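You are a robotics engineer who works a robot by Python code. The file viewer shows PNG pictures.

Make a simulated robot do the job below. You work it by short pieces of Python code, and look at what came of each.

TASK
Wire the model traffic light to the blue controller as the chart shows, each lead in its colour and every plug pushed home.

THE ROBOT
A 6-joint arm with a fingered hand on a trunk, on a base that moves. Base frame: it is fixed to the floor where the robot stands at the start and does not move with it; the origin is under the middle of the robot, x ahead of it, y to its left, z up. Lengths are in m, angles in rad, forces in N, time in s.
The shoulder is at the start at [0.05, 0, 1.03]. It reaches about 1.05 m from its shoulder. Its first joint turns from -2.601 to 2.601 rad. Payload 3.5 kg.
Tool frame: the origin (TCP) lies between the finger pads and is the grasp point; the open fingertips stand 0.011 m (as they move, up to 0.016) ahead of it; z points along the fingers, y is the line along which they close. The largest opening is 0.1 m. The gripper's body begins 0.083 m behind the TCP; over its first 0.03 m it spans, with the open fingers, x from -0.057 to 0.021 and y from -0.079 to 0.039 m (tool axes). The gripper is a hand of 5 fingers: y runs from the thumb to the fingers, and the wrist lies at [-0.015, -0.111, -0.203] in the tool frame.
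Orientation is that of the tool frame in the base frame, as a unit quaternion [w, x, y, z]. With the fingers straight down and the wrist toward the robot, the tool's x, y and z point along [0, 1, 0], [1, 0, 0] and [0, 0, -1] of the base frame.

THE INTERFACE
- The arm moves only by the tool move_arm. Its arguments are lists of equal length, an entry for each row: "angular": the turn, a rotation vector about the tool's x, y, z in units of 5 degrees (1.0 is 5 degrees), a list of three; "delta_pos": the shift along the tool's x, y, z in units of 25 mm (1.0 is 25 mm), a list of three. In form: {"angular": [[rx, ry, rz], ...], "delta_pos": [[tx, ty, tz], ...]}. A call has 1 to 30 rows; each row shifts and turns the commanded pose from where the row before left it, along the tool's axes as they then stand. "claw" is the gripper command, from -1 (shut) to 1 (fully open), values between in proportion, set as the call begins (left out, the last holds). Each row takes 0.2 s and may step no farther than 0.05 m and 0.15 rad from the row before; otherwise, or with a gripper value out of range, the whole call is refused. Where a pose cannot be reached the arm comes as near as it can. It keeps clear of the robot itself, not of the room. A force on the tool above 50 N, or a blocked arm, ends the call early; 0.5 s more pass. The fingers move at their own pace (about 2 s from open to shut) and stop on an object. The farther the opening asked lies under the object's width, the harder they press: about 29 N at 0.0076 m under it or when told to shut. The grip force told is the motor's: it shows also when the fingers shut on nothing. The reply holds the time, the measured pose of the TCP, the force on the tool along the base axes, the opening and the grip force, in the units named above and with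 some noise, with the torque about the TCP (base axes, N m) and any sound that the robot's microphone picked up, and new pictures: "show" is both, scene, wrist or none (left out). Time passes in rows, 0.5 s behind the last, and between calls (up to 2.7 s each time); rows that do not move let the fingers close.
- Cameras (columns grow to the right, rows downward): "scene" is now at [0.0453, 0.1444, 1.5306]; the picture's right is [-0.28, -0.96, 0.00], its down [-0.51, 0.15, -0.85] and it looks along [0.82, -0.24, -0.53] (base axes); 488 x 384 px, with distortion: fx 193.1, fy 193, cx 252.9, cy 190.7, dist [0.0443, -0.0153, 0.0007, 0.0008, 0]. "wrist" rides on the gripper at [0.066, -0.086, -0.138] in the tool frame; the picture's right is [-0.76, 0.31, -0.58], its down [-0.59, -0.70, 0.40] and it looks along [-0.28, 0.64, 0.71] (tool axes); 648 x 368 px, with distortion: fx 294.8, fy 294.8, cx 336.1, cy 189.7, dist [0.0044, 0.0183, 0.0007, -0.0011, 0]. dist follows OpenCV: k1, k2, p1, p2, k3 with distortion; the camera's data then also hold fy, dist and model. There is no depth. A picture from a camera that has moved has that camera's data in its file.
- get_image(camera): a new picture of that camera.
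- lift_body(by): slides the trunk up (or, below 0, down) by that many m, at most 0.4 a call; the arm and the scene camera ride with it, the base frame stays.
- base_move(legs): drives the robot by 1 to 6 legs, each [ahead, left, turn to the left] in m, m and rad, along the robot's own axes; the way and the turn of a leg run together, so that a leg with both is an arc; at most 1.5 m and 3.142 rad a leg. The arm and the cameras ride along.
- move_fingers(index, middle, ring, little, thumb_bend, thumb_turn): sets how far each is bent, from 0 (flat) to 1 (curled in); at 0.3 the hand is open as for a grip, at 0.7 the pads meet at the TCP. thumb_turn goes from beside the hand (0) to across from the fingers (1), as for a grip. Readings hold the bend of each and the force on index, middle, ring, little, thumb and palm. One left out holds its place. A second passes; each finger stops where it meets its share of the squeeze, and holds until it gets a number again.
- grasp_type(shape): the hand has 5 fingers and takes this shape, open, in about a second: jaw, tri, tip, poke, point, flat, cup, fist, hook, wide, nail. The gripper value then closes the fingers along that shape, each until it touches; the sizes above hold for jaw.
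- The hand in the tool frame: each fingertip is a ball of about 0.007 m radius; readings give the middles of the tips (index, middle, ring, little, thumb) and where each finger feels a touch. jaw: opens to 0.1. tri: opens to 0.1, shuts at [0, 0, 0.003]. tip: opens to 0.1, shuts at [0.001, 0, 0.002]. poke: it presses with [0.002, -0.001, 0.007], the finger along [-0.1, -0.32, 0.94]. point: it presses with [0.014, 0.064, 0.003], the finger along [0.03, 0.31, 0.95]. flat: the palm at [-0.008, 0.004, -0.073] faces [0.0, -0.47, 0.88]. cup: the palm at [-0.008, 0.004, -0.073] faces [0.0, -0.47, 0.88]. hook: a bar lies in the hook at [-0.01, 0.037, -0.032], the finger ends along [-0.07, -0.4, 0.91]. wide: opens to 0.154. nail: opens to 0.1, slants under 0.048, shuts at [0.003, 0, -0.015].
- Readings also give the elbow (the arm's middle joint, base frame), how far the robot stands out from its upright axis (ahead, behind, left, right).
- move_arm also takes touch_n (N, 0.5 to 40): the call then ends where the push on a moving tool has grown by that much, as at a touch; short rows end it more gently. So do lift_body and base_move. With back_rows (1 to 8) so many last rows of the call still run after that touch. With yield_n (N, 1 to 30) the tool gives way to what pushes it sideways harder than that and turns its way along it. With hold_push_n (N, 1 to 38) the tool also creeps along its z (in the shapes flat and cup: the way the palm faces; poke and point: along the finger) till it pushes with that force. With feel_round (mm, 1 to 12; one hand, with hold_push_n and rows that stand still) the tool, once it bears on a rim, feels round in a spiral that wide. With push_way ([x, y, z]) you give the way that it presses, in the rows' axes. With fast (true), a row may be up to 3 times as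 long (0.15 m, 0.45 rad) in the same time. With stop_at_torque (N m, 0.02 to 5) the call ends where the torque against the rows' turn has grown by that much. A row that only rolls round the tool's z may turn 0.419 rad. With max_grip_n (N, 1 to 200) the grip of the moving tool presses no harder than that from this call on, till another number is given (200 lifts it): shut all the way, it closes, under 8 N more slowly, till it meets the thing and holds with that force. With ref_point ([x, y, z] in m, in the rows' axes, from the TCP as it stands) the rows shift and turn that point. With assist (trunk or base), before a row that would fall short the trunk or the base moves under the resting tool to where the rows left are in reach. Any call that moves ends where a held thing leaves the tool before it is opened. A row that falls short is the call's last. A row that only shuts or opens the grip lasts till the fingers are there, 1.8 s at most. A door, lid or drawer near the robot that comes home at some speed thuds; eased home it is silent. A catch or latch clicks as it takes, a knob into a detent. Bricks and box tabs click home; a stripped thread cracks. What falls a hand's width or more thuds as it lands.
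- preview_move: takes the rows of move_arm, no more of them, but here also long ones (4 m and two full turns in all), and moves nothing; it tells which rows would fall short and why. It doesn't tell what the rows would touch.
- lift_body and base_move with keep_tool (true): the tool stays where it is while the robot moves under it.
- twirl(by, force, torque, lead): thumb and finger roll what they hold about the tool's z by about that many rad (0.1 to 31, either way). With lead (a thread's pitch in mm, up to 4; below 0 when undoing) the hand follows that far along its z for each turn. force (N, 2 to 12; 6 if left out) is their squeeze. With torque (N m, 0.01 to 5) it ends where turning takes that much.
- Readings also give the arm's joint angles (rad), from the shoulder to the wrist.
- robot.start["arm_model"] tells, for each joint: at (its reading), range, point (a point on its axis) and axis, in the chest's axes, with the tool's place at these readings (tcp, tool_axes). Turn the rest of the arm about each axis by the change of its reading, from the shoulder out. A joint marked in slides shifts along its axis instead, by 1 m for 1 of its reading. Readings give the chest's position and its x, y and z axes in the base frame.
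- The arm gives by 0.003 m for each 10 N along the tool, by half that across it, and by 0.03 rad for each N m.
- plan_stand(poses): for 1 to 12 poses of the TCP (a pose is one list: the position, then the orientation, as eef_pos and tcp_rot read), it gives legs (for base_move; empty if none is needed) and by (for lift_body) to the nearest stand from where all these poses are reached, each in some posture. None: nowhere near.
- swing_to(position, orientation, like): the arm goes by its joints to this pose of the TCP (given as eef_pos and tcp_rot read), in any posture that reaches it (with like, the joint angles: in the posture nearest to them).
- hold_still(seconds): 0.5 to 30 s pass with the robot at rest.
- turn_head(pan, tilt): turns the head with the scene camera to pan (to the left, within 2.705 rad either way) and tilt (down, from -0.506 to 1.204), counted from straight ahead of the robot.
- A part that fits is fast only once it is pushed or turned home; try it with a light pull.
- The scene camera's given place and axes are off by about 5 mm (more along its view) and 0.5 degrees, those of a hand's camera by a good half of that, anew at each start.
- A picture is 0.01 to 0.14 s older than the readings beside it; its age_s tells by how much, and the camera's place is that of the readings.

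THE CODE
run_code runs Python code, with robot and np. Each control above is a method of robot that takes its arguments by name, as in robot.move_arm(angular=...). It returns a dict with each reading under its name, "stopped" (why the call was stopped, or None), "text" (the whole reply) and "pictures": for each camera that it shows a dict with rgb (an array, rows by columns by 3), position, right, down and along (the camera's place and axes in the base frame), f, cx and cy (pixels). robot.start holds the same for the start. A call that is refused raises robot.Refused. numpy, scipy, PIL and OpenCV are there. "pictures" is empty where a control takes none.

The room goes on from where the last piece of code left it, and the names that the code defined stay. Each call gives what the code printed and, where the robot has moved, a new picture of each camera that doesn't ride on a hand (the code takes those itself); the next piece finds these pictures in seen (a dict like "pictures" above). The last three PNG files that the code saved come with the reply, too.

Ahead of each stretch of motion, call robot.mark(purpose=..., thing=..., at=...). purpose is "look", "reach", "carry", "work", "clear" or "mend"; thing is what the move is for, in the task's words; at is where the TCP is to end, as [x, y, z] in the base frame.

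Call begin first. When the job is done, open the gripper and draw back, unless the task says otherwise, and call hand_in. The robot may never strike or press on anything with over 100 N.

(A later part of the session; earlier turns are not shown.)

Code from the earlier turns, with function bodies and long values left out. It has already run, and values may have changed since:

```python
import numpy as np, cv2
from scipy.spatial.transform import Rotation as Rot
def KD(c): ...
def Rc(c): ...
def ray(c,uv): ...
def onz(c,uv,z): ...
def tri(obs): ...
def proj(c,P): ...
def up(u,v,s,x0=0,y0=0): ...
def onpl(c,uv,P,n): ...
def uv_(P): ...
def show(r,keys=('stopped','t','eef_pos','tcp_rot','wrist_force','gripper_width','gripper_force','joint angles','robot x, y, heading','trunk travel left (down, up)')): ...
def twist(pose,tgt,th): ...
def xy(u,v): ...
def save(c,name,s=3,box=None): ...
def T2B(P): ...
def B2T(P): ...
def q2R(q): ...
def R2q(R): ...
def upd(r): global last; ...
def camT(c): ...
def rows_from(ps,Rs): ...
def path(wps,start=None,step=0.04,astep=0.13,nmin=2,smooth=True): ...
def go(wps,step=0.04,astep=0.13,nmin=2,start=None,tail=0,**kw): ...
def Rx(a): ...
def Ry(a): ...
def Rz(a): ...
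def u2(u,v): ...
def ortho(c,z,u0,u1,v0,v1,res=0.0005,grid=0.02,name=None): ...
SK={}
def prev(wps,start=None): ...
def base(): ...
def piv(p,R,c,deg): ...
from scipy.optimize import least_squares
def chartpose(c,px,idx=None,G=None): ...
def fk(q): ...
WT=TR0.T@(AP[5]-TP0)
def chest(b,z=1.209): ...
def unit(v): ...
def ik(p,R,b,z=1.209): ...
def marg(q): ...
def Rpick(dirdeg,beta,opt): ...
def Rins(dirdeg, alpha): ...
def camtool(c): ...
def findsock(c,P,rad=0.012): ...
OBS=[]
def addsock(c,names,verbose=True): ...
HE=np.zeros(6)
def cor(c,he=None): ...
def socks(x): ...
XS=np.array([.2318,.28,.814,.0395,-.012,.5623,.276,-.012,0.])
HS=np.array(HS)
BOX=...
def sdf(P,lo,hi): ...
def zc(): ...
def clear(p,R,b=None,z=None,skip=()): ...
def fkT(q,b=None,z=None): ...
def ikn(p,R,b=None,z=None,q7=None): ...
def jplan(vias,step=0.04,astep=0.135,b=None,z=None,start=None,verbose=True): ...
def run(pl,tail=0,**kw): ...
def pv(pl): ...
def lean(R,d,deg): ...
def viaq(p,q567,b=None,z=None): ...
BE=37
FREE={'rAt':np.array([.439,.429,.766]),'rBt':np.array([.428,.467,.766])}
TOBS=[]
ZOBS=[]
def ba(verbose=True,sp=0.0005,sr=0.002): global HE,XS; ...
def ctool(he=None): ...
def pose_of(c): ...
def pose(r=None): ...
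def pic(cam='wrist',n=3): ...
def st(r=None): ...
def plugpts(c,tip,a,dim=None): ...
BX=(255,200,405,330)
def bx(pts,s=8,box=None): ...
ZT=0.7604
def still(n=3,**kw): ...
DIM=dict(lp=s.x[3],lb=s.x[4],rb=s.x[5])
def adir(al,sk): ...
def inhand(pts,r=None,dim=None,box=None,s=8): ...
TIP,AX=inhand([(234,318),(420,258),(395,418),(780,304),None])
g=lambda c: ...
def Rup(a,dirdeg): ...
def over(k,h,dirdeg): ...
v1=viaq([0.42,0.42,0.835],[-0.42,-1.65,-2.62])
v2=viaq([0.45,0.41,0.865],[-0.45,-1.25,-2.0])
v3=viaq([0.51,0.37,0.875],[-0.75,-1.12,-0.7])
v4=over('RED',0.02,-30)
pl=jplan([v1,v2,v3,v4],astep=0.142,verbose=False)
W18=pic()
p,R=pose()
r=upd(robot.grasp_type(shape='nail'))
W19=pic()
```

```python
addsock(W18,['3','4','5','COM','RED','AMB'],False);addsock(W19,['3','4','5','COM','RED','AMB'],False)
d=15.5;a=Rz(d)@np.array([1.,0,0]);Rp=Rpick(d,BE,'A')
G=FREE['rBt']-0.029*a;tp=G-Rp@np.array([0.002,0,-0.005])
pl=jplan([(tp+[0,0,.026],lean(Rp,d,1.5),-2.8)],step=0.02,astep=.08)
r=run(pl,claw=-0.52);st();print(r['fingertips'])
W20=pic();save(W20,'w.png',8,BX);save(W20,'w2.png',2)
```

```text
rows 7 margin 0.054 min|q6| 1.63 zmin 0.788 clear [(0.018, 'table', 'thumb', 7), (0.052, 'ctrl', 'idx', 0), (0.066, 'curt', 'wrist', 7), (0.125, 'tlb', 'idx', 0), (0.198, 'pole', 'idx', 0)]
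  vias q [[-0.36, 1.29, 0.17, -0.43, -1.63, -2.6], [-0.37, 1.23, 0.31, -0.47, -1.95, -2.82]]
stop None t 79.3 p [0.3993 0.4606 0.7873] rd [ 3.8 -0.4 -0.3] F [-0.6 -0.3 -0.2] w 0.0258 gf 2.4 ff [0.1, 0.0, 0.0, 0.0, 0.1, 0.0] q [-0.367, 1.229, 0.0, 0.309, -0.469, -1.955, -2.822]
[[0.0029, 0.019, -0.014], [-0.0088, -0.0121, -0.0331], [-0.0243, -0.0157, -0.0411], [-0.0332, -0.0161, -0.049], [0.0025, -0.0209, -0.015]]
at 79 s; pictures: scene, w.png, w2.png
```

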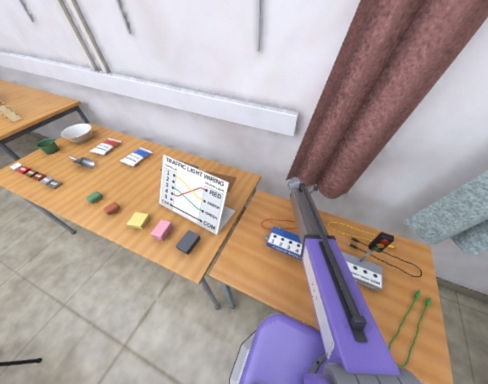

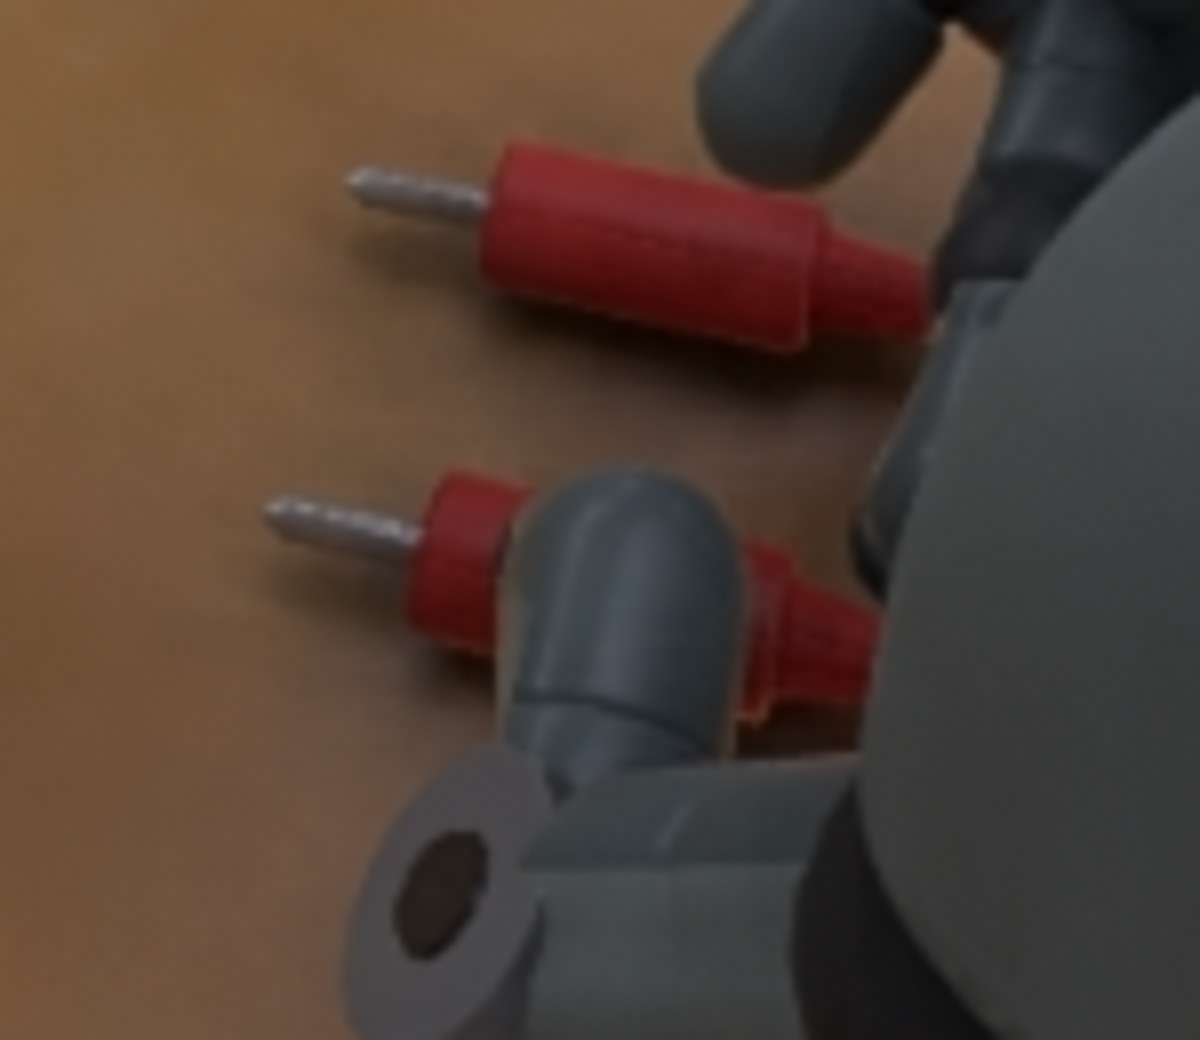

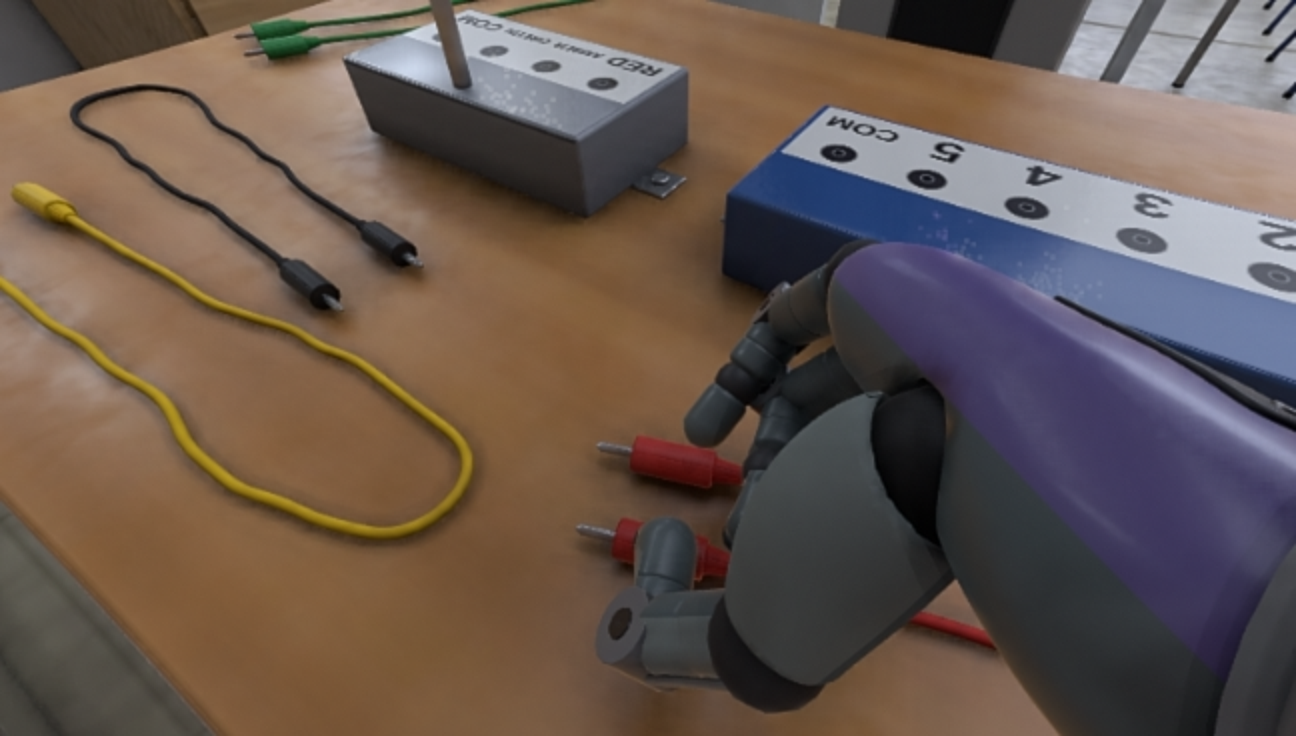

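```python
def perturb(c,e):
    """rotate the camera about the wrist point by e[:3] and shift by e[3:] (table axes)"""
    p,R=pose_of(c) if 'corr' not in c else c['pose'];w=p+R@WT;Q=Rot.from_rotvec(e[:3]).as_matrix();d=dict(c)
    d['position']=w+Q@(c['position']-w)+e[3:]
    for k in('right','down','along'): d[k]=Q@c[k]
    d['pose']=(w+Q@(p-w)+e[3:],Q@R);return d
SR,SP=0.004,0.0008
def ba(verbose=True):
    global HE,XS
    cams=[]
    for c,k,uv in OBS:
        if not any(c is d for d in cams): cams.append(c)
    grp=[[(k,uv) for c,k,uv in OBS if c is d] for d in cams];fk_=list(FREE);n0=15+3*len(fk_)
    def f(x):
        he=x[:6];S=socks(x[6:15]);S.update({k:x[15+3*i:18+3*i] for i,k in enumerate(fk_)});out=[he[:3]/0.006,he[3:]/0.003,[x[14]/0.0003,(x[9]-.04)/.0001]]
        for i,(c,g) in enumerate(zip(cams,grp)):
            e=x[n0+6*i:n0+6+6*i];out+= [e[:3]/SR,e[3:]/SP]
            out.append(((np.atleast_2d(proj(cor(perturb(c,e),he),[S[k] for k,_ in g]))-np.array([uv for _,uv in g]))/np.array([[.2 if k in SK else .5] for k,_ in g])).ravel())
        for c,X,uv,sg in TOBS: out.append((proj(ctool(he),X)-uv)/sg)
        for k,X,sg in ZOBS: out.append((S[k]-X)/sg)
        return np.concatenate(out)
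    s=least_squares(f,np.r_[HE,XS,np.concatenate([FREE[k] for k in fk_]),np.zeros(6*len(cams))],x_scale=0.001,max_nfev=8)
    HE=s.x[:6];XS=s.x[6:15];SK.update(socks(XS));FREE.update({k:s.x[15+3*i:18+3*i] for i,k in enumerate(fk_)})
    sd=np.sqrt(np.diag(np.linalg.inv(s.jac.T@s.jac)))
    if verbose:
        print('chi2',2*s.cost,len(s.fun)-len(s.x),'HE rot',np.degrees(HE[:3]),'t',HE[3:]*1000,'sd',np.degrees(sd[:3]),sd[3:6]*1000);print(XS,sd[6:9]*1000,FREE);print(np.round(s.x[n0:].reshape(-1,6)*1000,1))
def refine(c,names,extra=(),verbose=True):
    ob=[(SK[k],findsock(cor(c),SK[k])[0],.25) for k in names]+list(extra)
    f=lambda e:np.r_[e[:3]/SR,e[3:]/SP,np.concatenate([(proj(cor(perturb(c,e)),X)-uv)/sg for X,uv,sg in ob])]
    s=least_squares(f,np.zeros(6),x_scale=.001);d=cor(perturb(c,s.x))
    if verbose: print('refine: tcp shift',((d['pose'][0]-c['pose'][0])*1000).round(1),'rot',(s.x[:3]*1000).round(1),'chi2',round(2*s.cost,1))
    return d
addsock(W20,['4','5','COM','RED'],False);OBS.append((W20,'rBt',np.array(up(264,512,8,255,200))));OBS.append((W18,'rBt',np.array(up(645,1021,8,225,190))))
TOBS.append((W20,W20['tips'][0],np.array(up(783,103,8,255,200)),1.0));TOBS.append((W20,W20['tips'][4],np.array(up(630,585,8,255,200)),1.2))
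ba()
def fitflat(c,pts,box=None,s=8,dim=None,z=None):
    px=bx(pts,s,box);ok=~np.isnan(px[:,0]);D=dim or DIM;z=z or ZT+D['rb'];t0=onz(c,px[0],z)
    best=None
    for d0 in(0,90,180,270):
        r=least_squares(lambda x:(plugpts(c,np.array([x[0],x[1],z]),Rz(x[2])@np.array([1.,0,0]),D)-px)[ok].ravel(),[t0[0],t0[1],d0],x_scale=[.001,.001,1])
        if best is None or r.cost<best.cost: best=r
    print('plug tip',best.x[:2],'dir',round(best.x[2]%360,1),'res',np.abs(best.fun).max().round(1));return np.array([*best.x[:2],z]),best.x[2]
c=refine(W20,['4','5','COM','RED'])
tA,dA=fitflat(c,[(348,180),(520,143),(485,283),(825,207),(797,350)]);tB,dB=fitflat(c,[(264,512),(455,472),(412,630),(785,550),(757,720)])
```

```text
chi2 230.63994215881158 139 HE rot [ 0.2341  0.1639 -0.2431] t [-0.4416  0.1821  0.4482] sd [0.1422 0.1115 0.1533] [0.4298 0.5396 1.0407]
[ 0.2275  0.2806  0.8059  0.0401 -0.0058  0.5636  0.2787 -0.0035 -0.0001] [0.6754 0.7534 0.9843] {'rAt': array([0.4384, 0.432 , 0.7669]), 'rBt': array([0.4268, 0.4723, 0.767 ])}
[[ 1.9 -3.5 -0.3 -0.2  0.2 -0.6]
 [ 1.2  2.2  2.4 -0.4  0.1  0.9]
 [-2.8  0.6 -0.3 -0.1 -0.2 -0.3]
 [-2.1 -0.1  0.6  0.1 -0.3  0.3]
 [-2.4 -0.1  0.1 -0.1 -0.1 -0.5]
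 [-1.8 -1.9 -0.7  0.1 -0.1 -0.1]
 [-0.7  3.8  1.8 -0.3 -0.1  0. ]
 [-1.1  2.  -2.6  0.1  1.6  1.3]
 [ 0.2 -3.2  1.4  0.5  0.1  0.2]
 [ 1.1 -0.2 -0.6 -0.1  0.9 -0.1]
 [-2.1 -0.4 -2.1 -0.6  2.2  1.9]
 [-5.9  1.2 -0.7  0.2 -0.3 -1.9]
 [-3.4 -1.6  1.8 -0.4 -1.3 -1. ]
 [ 6.2 -6.4  3.2  1.  -2.9 -0.8]]
refine: tcp shift [ 2.   0.2 -0.1] rot [ 2.4 -4.7  2.2] chi2 7.5
plug tip [0.4403 0.4465] dir 19.1 res 0.7
plug tip [0.4263 0.4755] dir 18.9 res 1.2
at 79 s; pictures: none, as the robot has not moved
```

```python
OBS[:]=[o for o in OBS if not(o[1]=='rBt' and any(o[0] is c for c in(W18,W20)))]
ba()
c=refine(W20,['4','5','COM','RED'])
tA,dA=fitflat(c,[(348,180),(520,143),(485,283),(825,207),(797,350)]);tB,dB=fitflat(c,[(264,512),(455,472),(412,630),(785,550),(757,720)])
n=Rz(dB)@np.array([0,1.,0]);print('gap',(tB-tA)@n,(tB-tA)@(Rz(dB)@np.array([1.,0,0])))
ct_=ctool()
print('idx DIP',onpl(ct_,u2(738,378),[0.004,0,0],np.array([1,0,0])),'thumb IP',onpl(ct_,u2(620,624),[0.012,0,0],np.array([1,0,0])),'mid DIP',onpl(ct_,up(985,245,8,255,200),[-0.0095,0,0],np.array([1,0,0])))
```

```text
chi2 31.289730396983057 135 HE rot [ 0.2438  0.0998 -0.0613] t [-0.1073  0.1183  0.5356] sd [0.1427 0.1125 0.1585] [0.4324 0.5709 1.3187]
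[ 0.227   0.2827  0.8066  0.0401 -0.0096  0.5629  0.2793 -0.0097 -0.0002] [0.7137 0.8308 1.2857] {'rAt': array([0.4387, 0.4312, 0.7667]), 'rBt': array([0.4278, 0.4697, 0.7667])}
[[ 0.8 -2.8 -2.5 -0.4  0.2 -0.9]
 [ 2.3  2.   0.6 -0.4  0.2  1.1]
 [-0.3  1.2 -0.8 -0.1 -0.  -0.1]
 [ 0.7  0.9  0.4  0.  -0.   0.5]
 [ 0.4  0.8 -0.1 -0.1  0.1 -0.3]
 [ 0.5 -1.5 -0.7  0.1  0.   0. ]
 [ 2.1  2.6  0.6 -0.2  0.2  0.2]
 [-1.2  0.6  0.6  0.2 -0.3 -0. ]
 [-0.5 -3.5  0.7  0.5 -0.   0.3]
 [ 1.   0.3  1.3 -0.   0.3 -0.2]
 [-2.1 -1.7  1.1 -0.3  0.1  0.5]
 [ 0.   1.8 -0.9  0.1 -0.3 -0.4]
 [-1.5 -0.4  0.7 -0.3 -0.4 -0.1]
 [ 1.8 -3.8  3.2  1.  -0.2 -0.4]]
refine: tcp shift [1.8 0.7 0.1] rot [ 1.8 -3.7  3.3] chi2 3.8
plug tip [0.4402 0.4468] dir 19.0 res 0.6
plug tip [0.4262 0.4758] dir 18.8 res 1.2
gap 0.03202787504079109 -0.0039514372449171485
idx DIP [ 0.004   0.0328 -0.0251] thumb IP [ 0.012  -0.0464 -0.0255] mid DIP [-0.0095  0.0109 -0.0256]
at 79 s; pictures: none, as the robot has not moved
```

```python
BE=22;PCN=np.array([0.0027,-0.001,-0.0145])
def down(R): return (R.T@np.array([0,0,-1.])).tolist()
d=dB;a=Rz(d)@np.array([1.,0,0]);n=Rz(d)@np.array([0,1.,0]);Rp=Rpick(d,BE,'A')
off=c['pose'][0]-W20['pose'][0]
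G=tB-0.032*a+0.0035*n;tp=G-Rp@PCN
print(ikn(tp,Rp).round(2),clear(tp,Rp)[:3])
r=go([(tp+[0,0,.022],Rp),(tp+[0,0,.011],Rp)],step=0.012,astep=.07,claw=-0.59);st();print(r['fingertips'])
W21=pic();save(W21,'w.png',8,BX);save(W21,'w2.png',2)
c=refine(W21,['4','5','COM','RED']);p,R=c['pose'];print((p-tp)*1000,((p+W21['tips']@R.T-tB)@np.array([a,n,[0,0,1]]).T*1000).round(1))
```

```text
[-0.32  1.22  0.    0.32 -0.33 -1.88 -3.01] [(-0.018, 'table', 'thumb'), (0.051, 'curt', 'wrist'), (0.085, 'ctrl', 'palm')]
stop None t 81.2 p [0.3975 0.4697 0.7631] rd [ 2.6 -1.4 -1.1] F [-0.7  0.1 -0.2] w 0.0215 gf 0.1 ff [0.0, 0.0, 0.0, 0.0, 0.0, 0.0] q [-0.318, 1.234, 0.0, 0.312, -0.326, -1.892, -3.009]
[[0.0031, 0.0183, -0.0142], [-0.0093, -0.0118, -0.0311], [-0.0241, -0.0166, -0.0411], [-0.0328, -0.0153, -0.0489], [0.0027, -0.0193, -0.0141]]
code30:17: RuntimeWarning: divide by zero encountered in divide
  m=np.clip((hi-g)/(hi-lo),0,1);m=np.clip((m-.3)/.4,0,1);m[rr<0.005]=1;m[rr>rad]=0
code30:17: RuntimeWarning: invalid value encountered in divide
  m=np.clip((hi-g)/(hi-lo),0,1);m=np.clip((m-.3)/.4,0,1);m[rr<0.005]=1;m[rr>rad]=0
Traceback (most recent call last):
  File "code52", line 10, in <module>
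    c=refine(W21,['4','5','COM','RED']);p,R=c['pose'];print((p-tp)*1000,((p+W21['tips']@R.T-tB)@np.array([a,n,[0,0,1]]).T*1000).round(1))
  File "code50", line 29, in refine
    ob=[(SK[k],findsock(cor(c),SK[k])[0],.25) for k in names]+list(extra)
               ~~~~~~~~^^^^^^^^^^^^^^
  File "code30", line 13, in findsock
    res=0.0002;im=ortho(c,z,P[0]-rad,P[0]+rad,P[1]-rad,P[1]+rad,res,0).astype(float)
                  ~~~~~^^^^^^^^^^^^^^^^^^^^^^^^^^^^^^^^^^^^^^^^^^^^^^^
  File "code13", line 3, in ortho
    us=np.arange(u0,u1,res);vs=np.arange(v1,v0,-res)
ValueError: arange: cannot compute length
at 81 s; pictures: scene, w.png, w2.png
```

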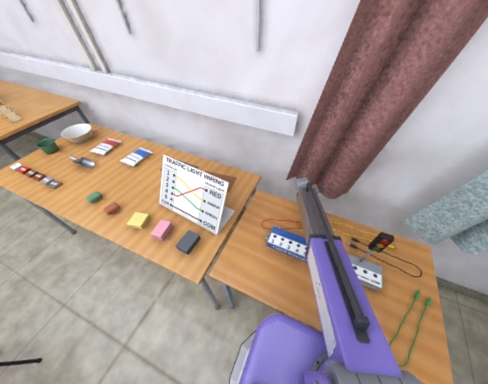

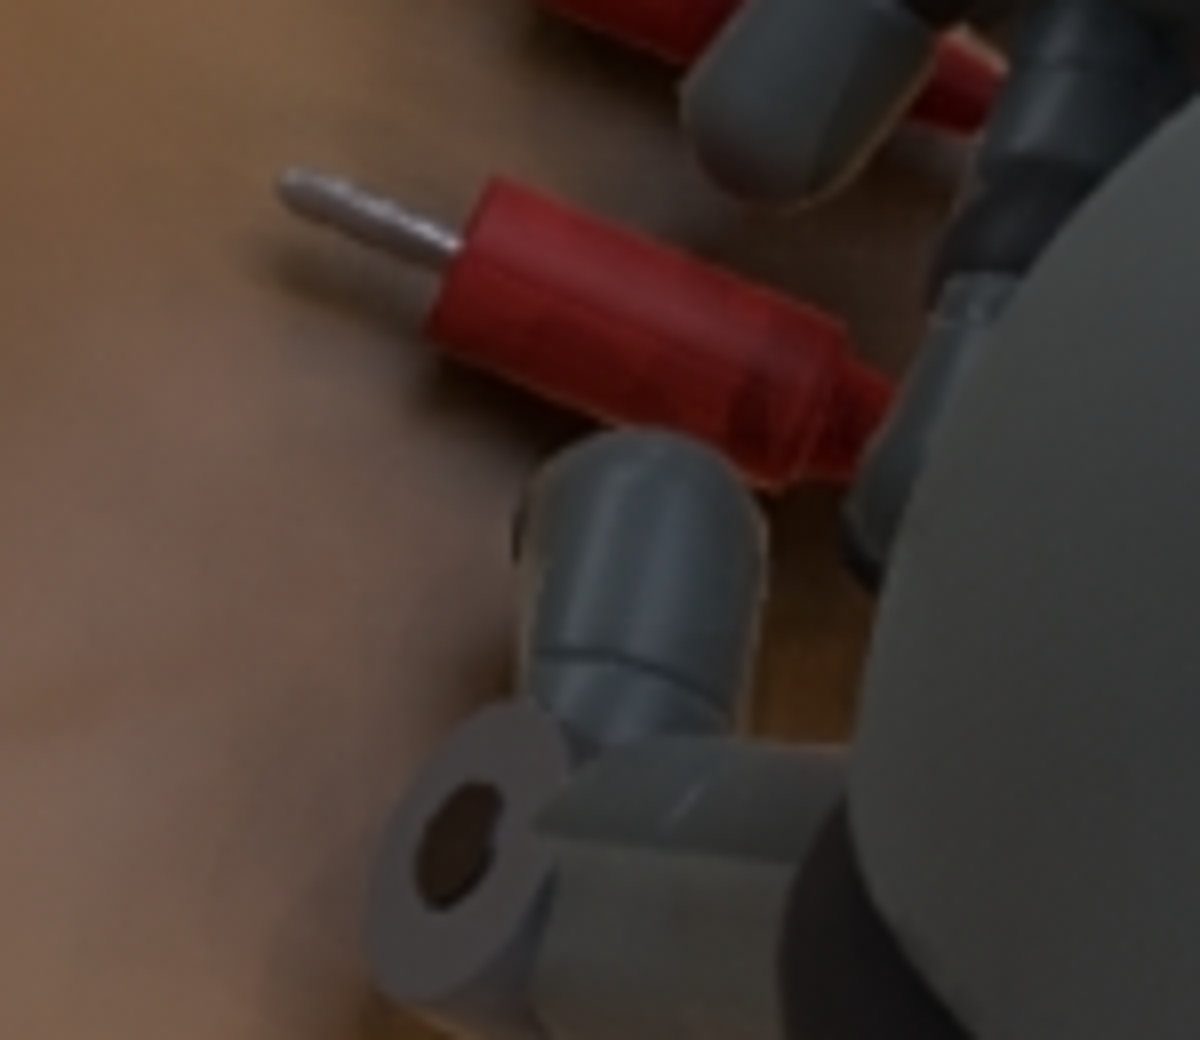

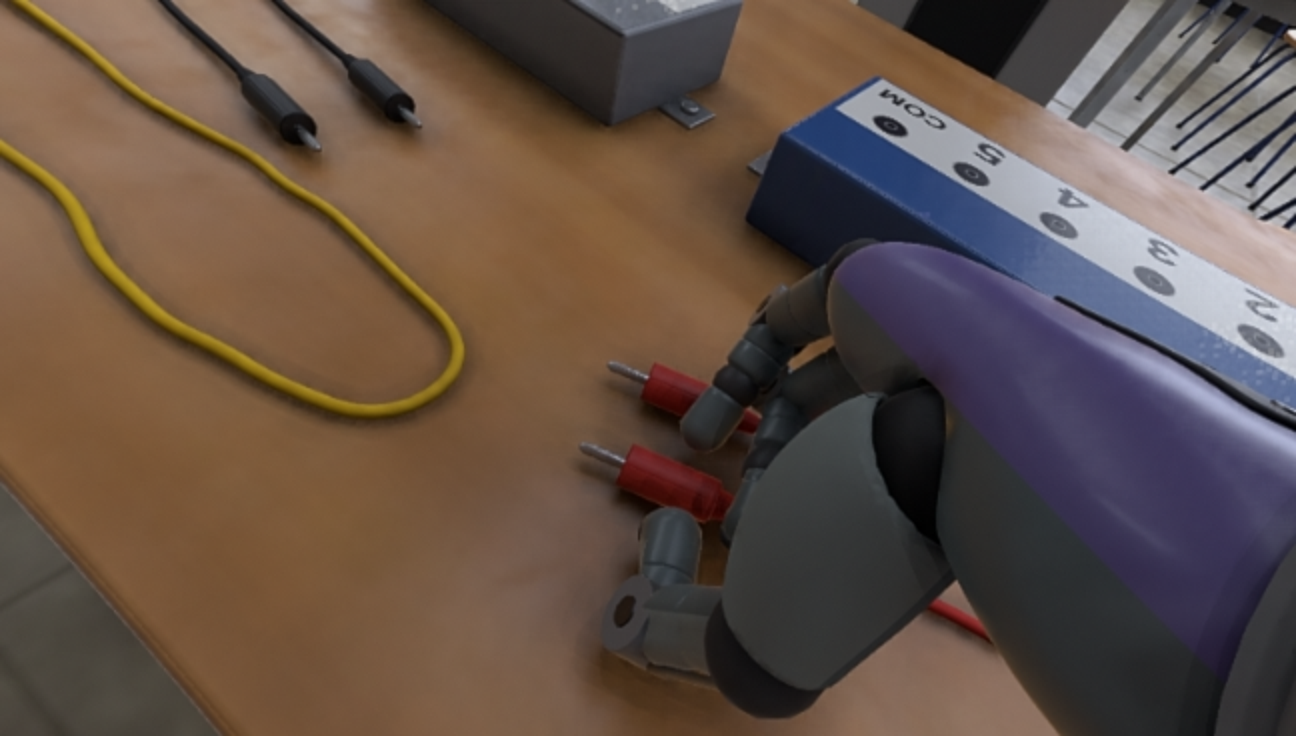

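```python
c=refine(W21,['3','4','5','COM']);p,R=c['pose']
tB,dB=fitflat(c,[(276,181),(495,176),(427,332),(843,330),(775,490)])
a=Rz(dB)@np.array([1.,0,0]);n=Rz(dB)@np.array([0,1.,0])
print(np.degrees(Rot.from_matrix(R@Rp.T).as_rotvec()),((p+W21['tips']@R.T-tB)@np.array([a,n,[0,0,1]]).T*1000).round(1))
for dd in(19,17,15):
  for be in(22,25):
    R_=Rpick(dd,be,'A');print(dd,be,ikn(tB-.032*a-R_@PCN,R_).round(3))
```

```text
refine: tcp shift [ 0.4 -0.7 -0.5] rot [ 0.8 -1.2 -0.1] chi2 3.5
plug tip [0.4265 0.4753] dir 18.1 res 0.9
[ 0.4979 -0.2905 -0.4857] [[-31.6 -15.5  10. ]
 [-49.7  14.5  21.1]
 [-67.2  19.2  24.7]
 [-78.2  17.8  28.6]
 [-32.1  22.1  10. ]]
19 22 [-0.323  1.218  0.     0.313 -0.328 -1.881 -3.017]
19 25 [-0.335  1.212  0.     0.314 -0.363 -1.885 -2.986]
17 22 [-0.318  1.219  0.     0.316 -0.309 -1.891 -2.989]
17 25 [-0.33   1.213  0.     0.318 -0.344 -1.896 -2.959]
15 22 [-0.313  1.22   0.     0.318 -0.29  -1.9   -2.962]
15 25 [-0.324  1.215  0.     0.321 -0.325 -1.907 -2.932]
at 81 s; pictures: none, as the robot has not moved
```

```python
p,R=pose();pc=p+R@np.array([0.0029,-0.0005,-0.01415])
Rp=Rpick(17,23,'A');pc2=pc+0.002*n
tp=pc2-Rp@np.array([0.0029,-0.0005,-0.01415])
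r=go([(tp+[0,0,-.004],Rp),(tp+[0,0,-.014],Rp)],step=0.0015,touch_n=3);st();print(r['fingertips'],r.get('touch'))
W22=pic();save(W22,'w.png',8,BX)
c=refine(W22,['3','4','5','COM']);p,R=c['pose'];print(((p+W22['tips']@R.T-tB)@np.array([a,n,[0,0,1]]).T*1000).round(1))
```

```text
stop stopped in row 10: the force on the tool changed by as much as was ask t 83.6 p [0.3978 0.4705 0.7541] rd [3.1 0.4 0.6] F [0.5 1.  2. ] w 0.0205 gf 0.2 ff [2.3, 0.0, 0.0, 0.1, 0.1, 0.0] q [-0.314, 1.223, 0.0, 0.319, -0.325, -1.899, -3.005]
    ["stopped in row 10: the force on the tool changed by as much as was asked; the commanded pose now lies on the row's line, as far along as the tool got"]
[[0.0028, 0.0173, -0.0142], [-0.0093, -0.0118, -0.0311], [-0.0241, -0.0166, -0.0411], [-0.0328, -0.0153, -0.0489], [0.0027, -0.0193, -0.0141]] [[0.0, 0.0328, -0.0223], None, None, None, None]
refine: tcp shift [0.8 0.4 0.2] rot [ 1.2 -3.6  0.6] chi2 1.9
[[-30.8 -12.7   1.8]
 [-48.3  16.5  12.6]
 [-65.8  21.4  16.1]
 [-76.8  20.2  20. ]
 [-30.7  23.9   1.4]]
at 84 s; pictures: scene, w.png
```

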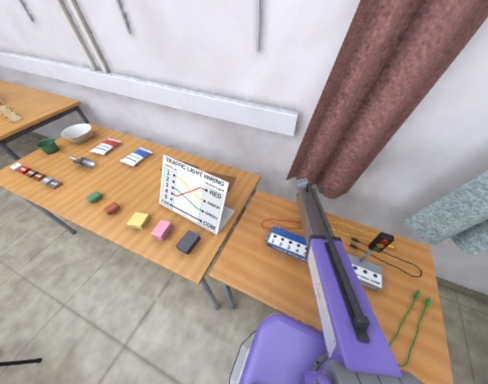

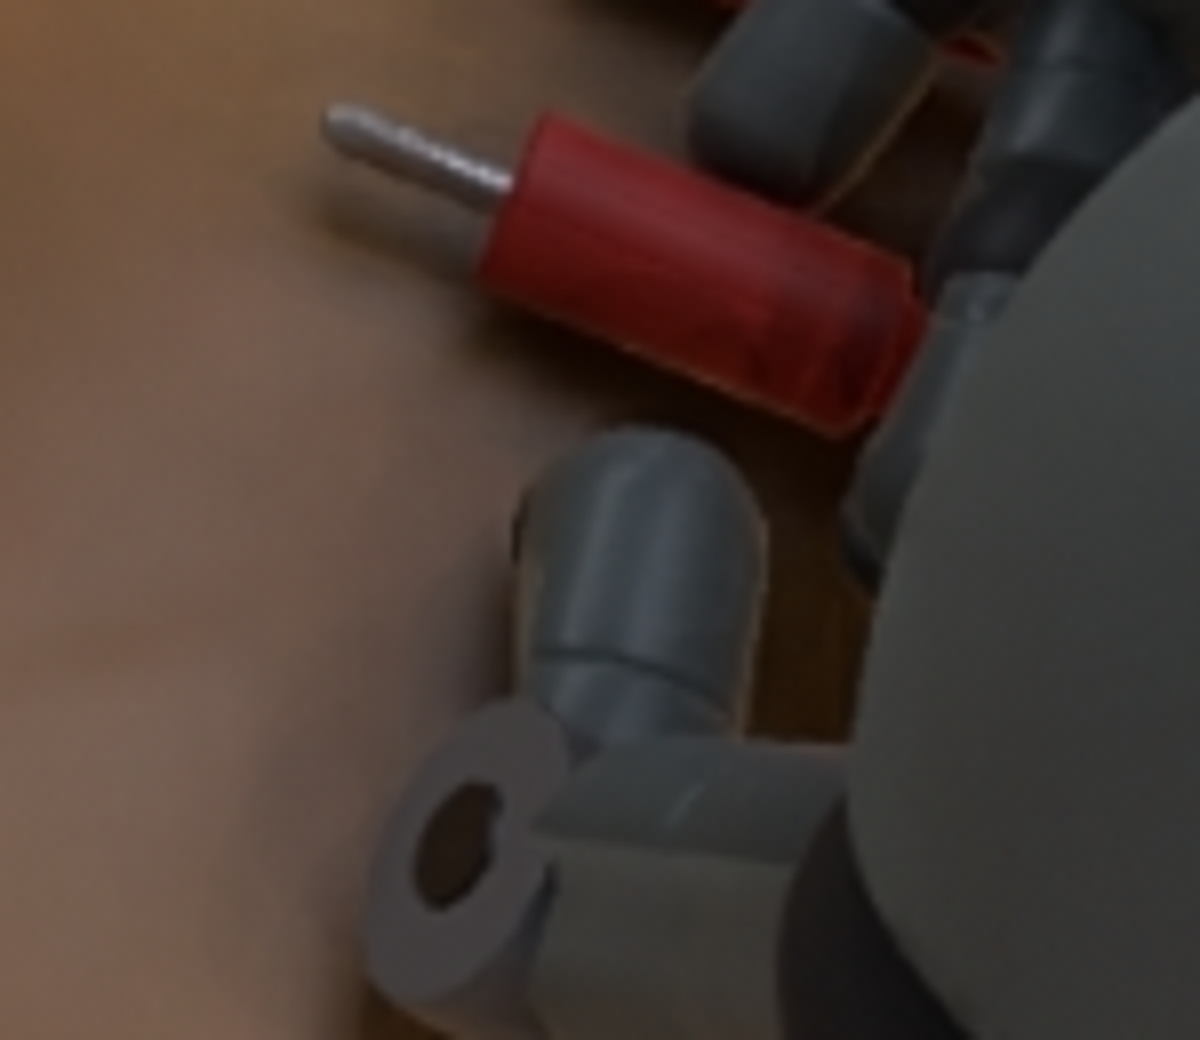

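```python
p,R=pose()
ps=np.array([p,p+0.0015*n,p+0.003*n,p+0.0035*n,p+0.0035*n,p+0.0035*n]);Rs=np.array([R]*6)
r=run((ps,Rs),hold_push_n=3,push_way=down(R));st();print(r['fingertips'],r.get('touch'))
r=still(2,claw=-1,max_grip_n=6,hold_push_n=3,push_way=down(R));st();print(r['fingertips'],r.get('touch'))
W23=pic();save(W23,'w.png',8,BX)
c=refine(W23,['3','4','5','COM']);p,R=c['pose'];print(((p+W23['tips']@R.T-tB)@np.array([a,n,[0,0,1]]).T*1000).round(1))
```

```text
stop None t 84.8 p [0.3974 0.4734 0.7563] rd [ 2.   0.7 -2.3] F [ 0.4 -1.6  3.9] w 0.0212 gf 0.0 ff [3.5, 0.1, 0.1, 0.0, 0.1, 0.0] q [-0.316, 1.225, 0.0, 0.323, -0.325, -1.901, -3.005]
[[0.0033, 0.0173, -0.0144], [-0.0093, -0.0118, -0.0311], [-0.0241, -0.0166, -0.0411], [-0.0328, -0.0153, -0.0489], [0.0027, -0.0193, -0.0141]] [[-0.0018, 0.018, -0.0066], None, None, None, None]
stop None t 87.0 p [0.3961 0.4746 0.753 ] rd [ 2.7 -0.8 -0.2] F [-1.1  0.7  3.1] w 0.0067 gf 6.4 ff [5.8, 0.0, 0.0, 0.0, 8.0, 0.0] q [-0.316, 1.223, 0.0, 0.323, -0.325, -1.897, -3.005]
[[0.0057, 0.0112, -0.015], [-0.0084, -0.0158, -0.0459], [-0.0225, -0.0185, -0.0527], [-0.0325, -0.0172, -0.0596], [0.0034, -0.0122, -0.0165]] [[0.0044, 0.006, -0.0138], None, None, None, [0.0042, -0.0081, -0.013]]
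refine: tcp shift [ 1.  -0.5 -0.3] rot [ 0.8 -1.9  1.8] chi2 3.6
[[-28.9  -3.    2. ]
 [-53.7  24.3  24.9]
 [-69.3  27.   25.8]
 [-81.2  25.8  28.3]
 [-31.6  20.4   2.3]]
at 87 s; pictures: scene, w.png
```

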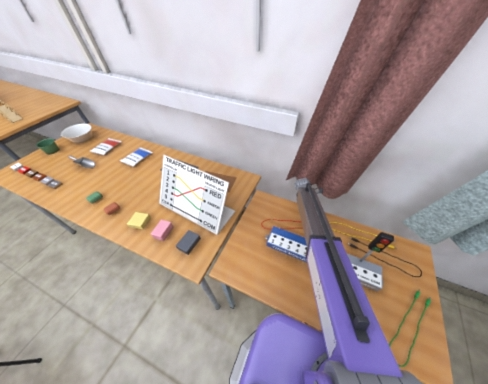

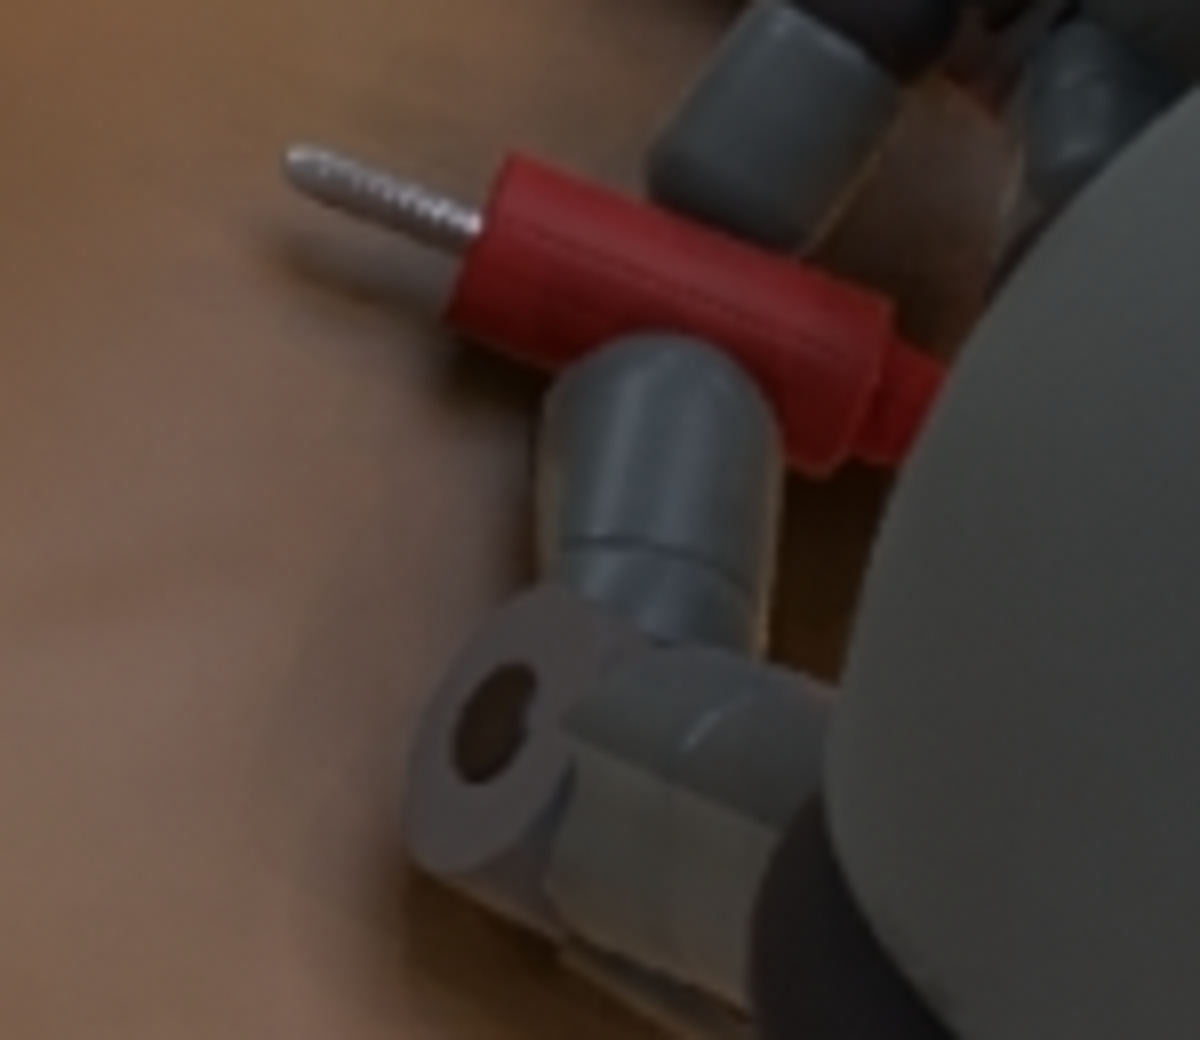

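```python
robot.mark(purpose='carry',thing='the red plug, to RED on the traffic light',at=T2B(SK['RED']+[0,0,.03]).tolist())
p,R=pose()
ps=np.array([p+[0,0,h] for h in(0,.003,.008,.014)]);Rs=np.array([R]*4)
r=run((ps,Rs));st();print(r['fingertips'],r.get('touch'))
W24=pic();save(W24,'w.png',8,BX)
r=upd(robot.hold_still(seconds=1.5));st();print(r['fingertips'],r.get('touch'))
W25=pic();save(W25,'w2.png',8,BX)
```

```text
stop None t 88.1 p [0.3972 0.4739 0.7653] rd [3.8 0.  1.1] F [-0.1  0.4 -0.2] w 0.0072 gf 2.9 ff [3.1, 0.0, 0.0, 0.0, 3.0, 0.0] q [-0.314, 1.237, 0.0, 0.319, -0.326, -1.911, -3.011]
[[0.0036, 0.0106, -0.015], [-0.0079, -0.0153, -0.0421], [-0.0229, -0.0181, -0.0502], [-0.0318, -0.0171, -0.0566], [0.0031, -0.013, -0.015]] [[0.0037, 0.0058, -0.0143], None, None, None, [0.0032, -0.0075, -0.0136]]
stop None t 89.6 p [0.3972 0.474  0.7653] rd [3.8 0.  1.1] F [-0.1 -0.1 -0.3] w 0.0072 gf 3.4 ff [3.2, 0.0, 0.1, 0.0, 3.1, 0.0] q [-0.314, 1.237, 0.0, 0.319, -0.326, -1.911, -3.009]
[[0.0036, 0.0106, -0.015], [-0.0083, -0.0132, -0.0409], [-0.0229, -0.0184, -0.0485], [-0.0333, -0.0173, -0.0559], [0.0031, -0.013, -0.015]] [[0.0041, 0.0066, -0.0133], None, None, None, [0.0036, -0.0073, -0.0142]]
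at 90 s; pictures: scene, w.png, w2.png
```

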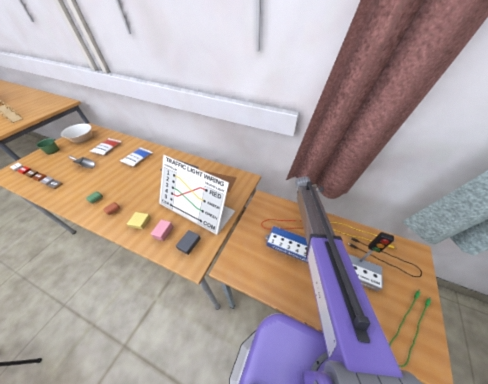

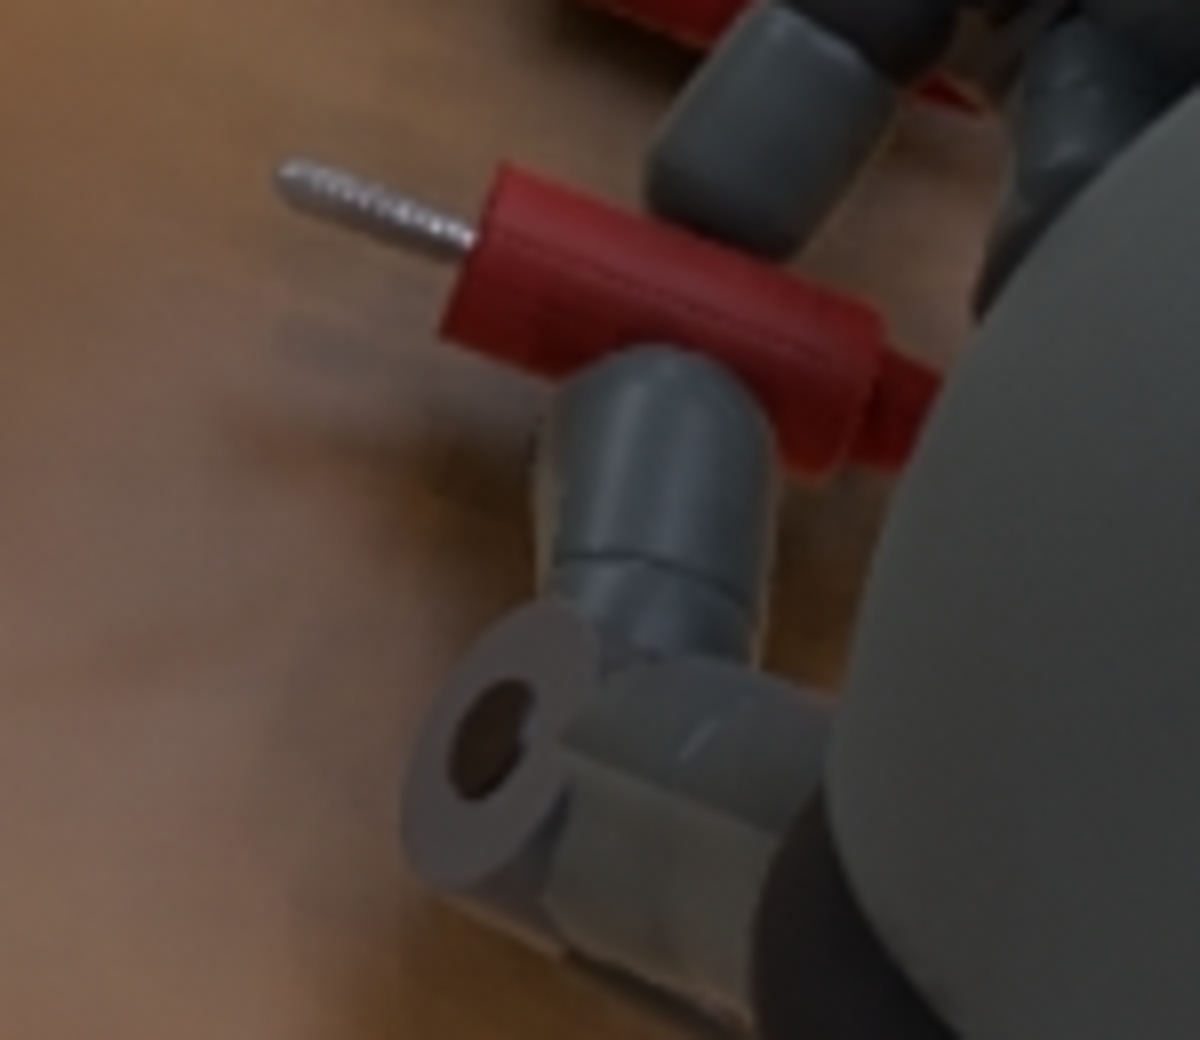

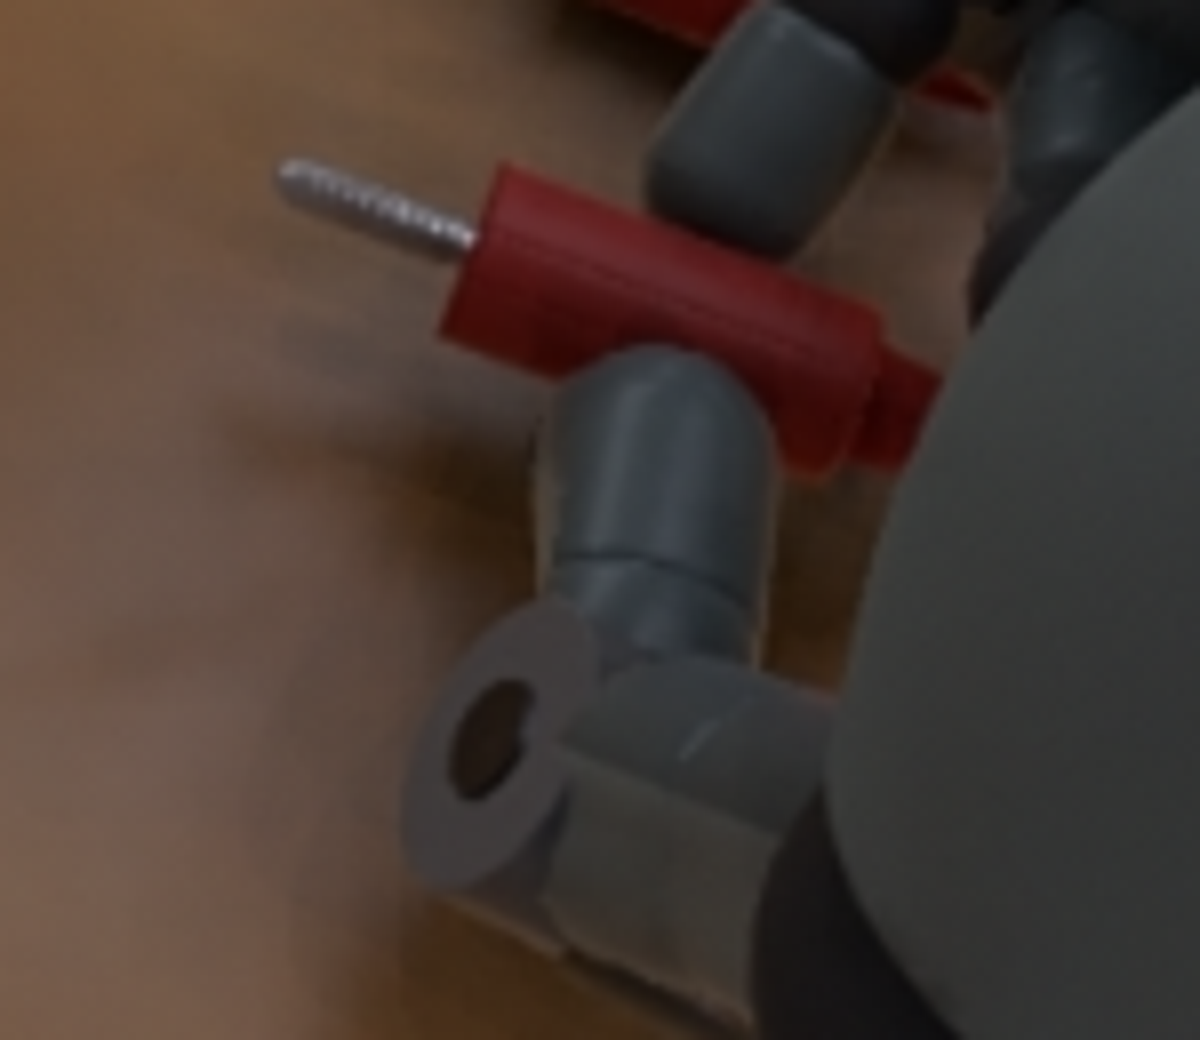

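```python
TIP,AX=inhand([(275,174),(502,161),(440,335),(884,312),(822,478)])
HS2=HS.copy()
HS2[:5]=[(0.0035,0.012,-0.015,.0075),(0.004,0.027,-0.025,.008),(0.006,0.043,-0.040,.009),(0.008,0.034,-0.057,.01),(0.01,0.022,-0.075,.014)]
HS2[12:17]=[(0.003,-0.014,-0.015,.008),(0.003,-0.040,-0.022,.011),(0.003,-0.044,-0.045,.012),(0.002,-0.038,-0.068,.018),(0,-0.035,-0.09,.022)]
HS=HS2;HS[-2,3]=0.018
BOX['ctrl'][1][2]=BOX['tlb'][1][2]=0.8067
for b in([.511,-.214,90],[.511,-.30,90],[.511,-.34,90]):
  for k,ds in(('RED',(80,90,100,110)),('4',(90,105,120,135))):
    for dd in ds:
        p,R=over(k,-.014,dd);q=ikn(p,R,b);q2=ikn(p+[0,0,.04],R,b);print(b[1],k,dd,q[3:].round(2),q2[3:].round(2),round(marg(q),2),round(marg(q2),2),clear(p,R,b)[:2])
```

```text
tip [31.4869 -3.023  -2.8142] alpha,skew [70.3836 -4.4648] sd [0.4585 0.9117 1.4491] [2.3697 1.4383] res [ 1.3  0.2  1.  -0.5 -1.6  0.8 -0.2 -2.5 -0.5  1.8 -0.5  0.6  1.2] grip from tip 0.029822212220303367
-0.214 RED 80 [-0.06  1.89 -1.01  2.56] [-0.09  1.84 -0.99  2.63] -0.28 -0.43 [(0.005, 'tlb', 'thumb'), (0.019, 'table', 'cam')]
-0.214 RED 90 [-0.04  1.67 -1.16  2.65] [-0.06  1.64 -1.15  2.72] -0.18 -0.32 [(0.005, 'tlb', 'thumb'), (0.019, 'table', 'cam')]
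-0.214 RED 100 [-0.01  1.5  -1.31  2.71] [-0.04  1.48 -1.32  2.78] -0.06 -0.19 [(0.005, 'tlb', 'thumb'), (0.019, 'table', 'cam')]
-0.214 RED 110 [ 0.02  1.37 -1.46  2.74] [-0.01  1.37 -1.47  2.8 ] 0.08 -0.04 [(0.005, 'tlb', 'thumb'), (0.019, 'table', 'cam')]
-0.214 4 90 [-0.06  2.42 -0.74  2.3 ] [-0.09  2.37 -0.69  2.37] -0.31 -0.46 [(0.005, 'ctrl', 'thumb'), (0.02, 'table', 'cam')]
-0.214 4 105 [-0.04  1.93 -0.94  2.58] [-0.07  1.88 -0.92  2.66] -0.21 -0.35 [(0.005, 'ctrl', 'thumb'), (0.02, 'table', 'cam')]
-0.214 4 120 [-0.01  1.62 -1.18  2.71] [-0.04  1.59 -1.18  2.78] -0.05 -0.18 [(0.005, 'ctrl', 'thumb'), (0.02, 'table', 'cam')]
-0.214 4 135 [ 0.03  1.41 -1.42  2.77] [ 0.01  1.4  -1.43  2.83] 0.15 0.03 [(0.005, 'ctrl', 'thumb'), (0.007, 'tlb', 'cam')]
-0.3 RED 80 [-0.    1.9  -0.89  2.67] [-0.03  1.85 -0.87  2.75] -0.0 -0.13 [(0.005, 'tlb', 'thumb'), (0.019, 'table', 'cam')]
-0.3 RED 90 [ 0.02  1.7  -1.06  2.76] [-0.    1.66 -1.06  2.83] 0.1 -0.02 [(0.005, 'tlb', 'thumb'), (0.019, 'table', 'cam')]
-0.3 RED 100 [ 0.05  1.54 -1.23  2.81] [ 0.02  1.52 -1.23  2.88] 0.19 0.12 [(0.005, 'tlb', 'thumb'), (0.019, 'table', 'cam')]
-0.3 RED 110 [ 0.07  1.42 -1.39  2.83] [ 0.05  1.41 -1.4   2.9 ] 0.17 0.11 [(0.005, 'tlb', 'thumb'), (0.019, 'table', 'cam')]
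-0.3 4 90 [-0.    2.25 -0.67  2.49] [-0.03  2.18 -0.63  2.58] -0.01 -0.14 [(0.005, 'ctrl', 'thumb'), (0.02, 'table', 'cam')]
-0.3 4 105 [ 0.02  1.84 -0.91  2.73] [-0.    1.79 -0.9   2.81] 0.11 -0.01 [(0.005, 'ctrl', 'thumb'), (0.02, 'table', 'cam')]
-0.3 4 120 [ 0.06  1.58 -1.17  2.83] [ 0.04  1.55 -1.17  2.9 ] 0.17 0.11 [(0.005, 'ctrl', 'thumb'), (0.02, 'table', 'cam')]
-0.3 4 135 [ 0.1   1.4  -1.42  2.86] [ 0.08  1.4  -1.43  2.92] 0.14 0.08 [(0.005, 'ctrl', 'thumb'), (0.007, 'tlb', 'cam')]
-0.34 RED 80 [ 0.03  1.89 -0.85  2.72] [ 0.    1.84 -0.83  2.8 ] 0.14 0.02 [(0.005, 'tlb', 'thumb'), (0.019, 'table', 'cam')]
-0.34 RED 90 [ 0.05  1.7  -1.03  2.8 ] [ 0.03  1.66 -1.02  2.88] 0.2 0.12 [(0.005, 'tlb', 'thumb'), (0.019, 'table', 'cam')]
-0.34 RED 100 [ 0.08  1.55 -1.2   2.85] [ 0.05  1.53 -1.2   2.92] 0.15 0.08 [(0.005, 'tlb', 'thumb'), (0.019, 'table', 'cam')]
-0.34 RED 110 [ 0.1   1.44 -1.37  2.87] [ 0.08  1.42 -1.37  2.93] 0.13 0.07 [(0.005, 'tlb', 'thumb'), (0.019, 'table', 'cam')]
-0.34 4 90 [ 0.03  2.18 -0.65  2.57] [ 0.    2.11 -0.61  2.66] 0.14 0.02 [(0.005, 'ctrl', 'thumb'), (0.02, 'table', 'cam')]
-0.34 4 105 [ 0.05  1.8  -0.9   2.78] [ 0.03  1.75 -0.89  2.86] 0.22 0.14 [(0.005, 'ctrl', 'thumb'), (0.02, 'table', 'cam')]
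-0.34 4 120 [ 0.09  1.57 -1.17  2.87] [ 0.07  1.54 -1.17  2.94] 0.13 0.06 [(0.005, 'ctrl', 'thumb'), (0.02, 'table', 'cam')]
-0.34 4 135 [ 0.13  1.4  -1.42  2.9 ] [ 0.12  1.39 -1.43  2.96] 0.1 0.05 [(0.005, 'ctrl', 'thumb'), (0.007, 'tlb', 'cam')]
at 90 s; pictures: none, as the robot has not moved
```

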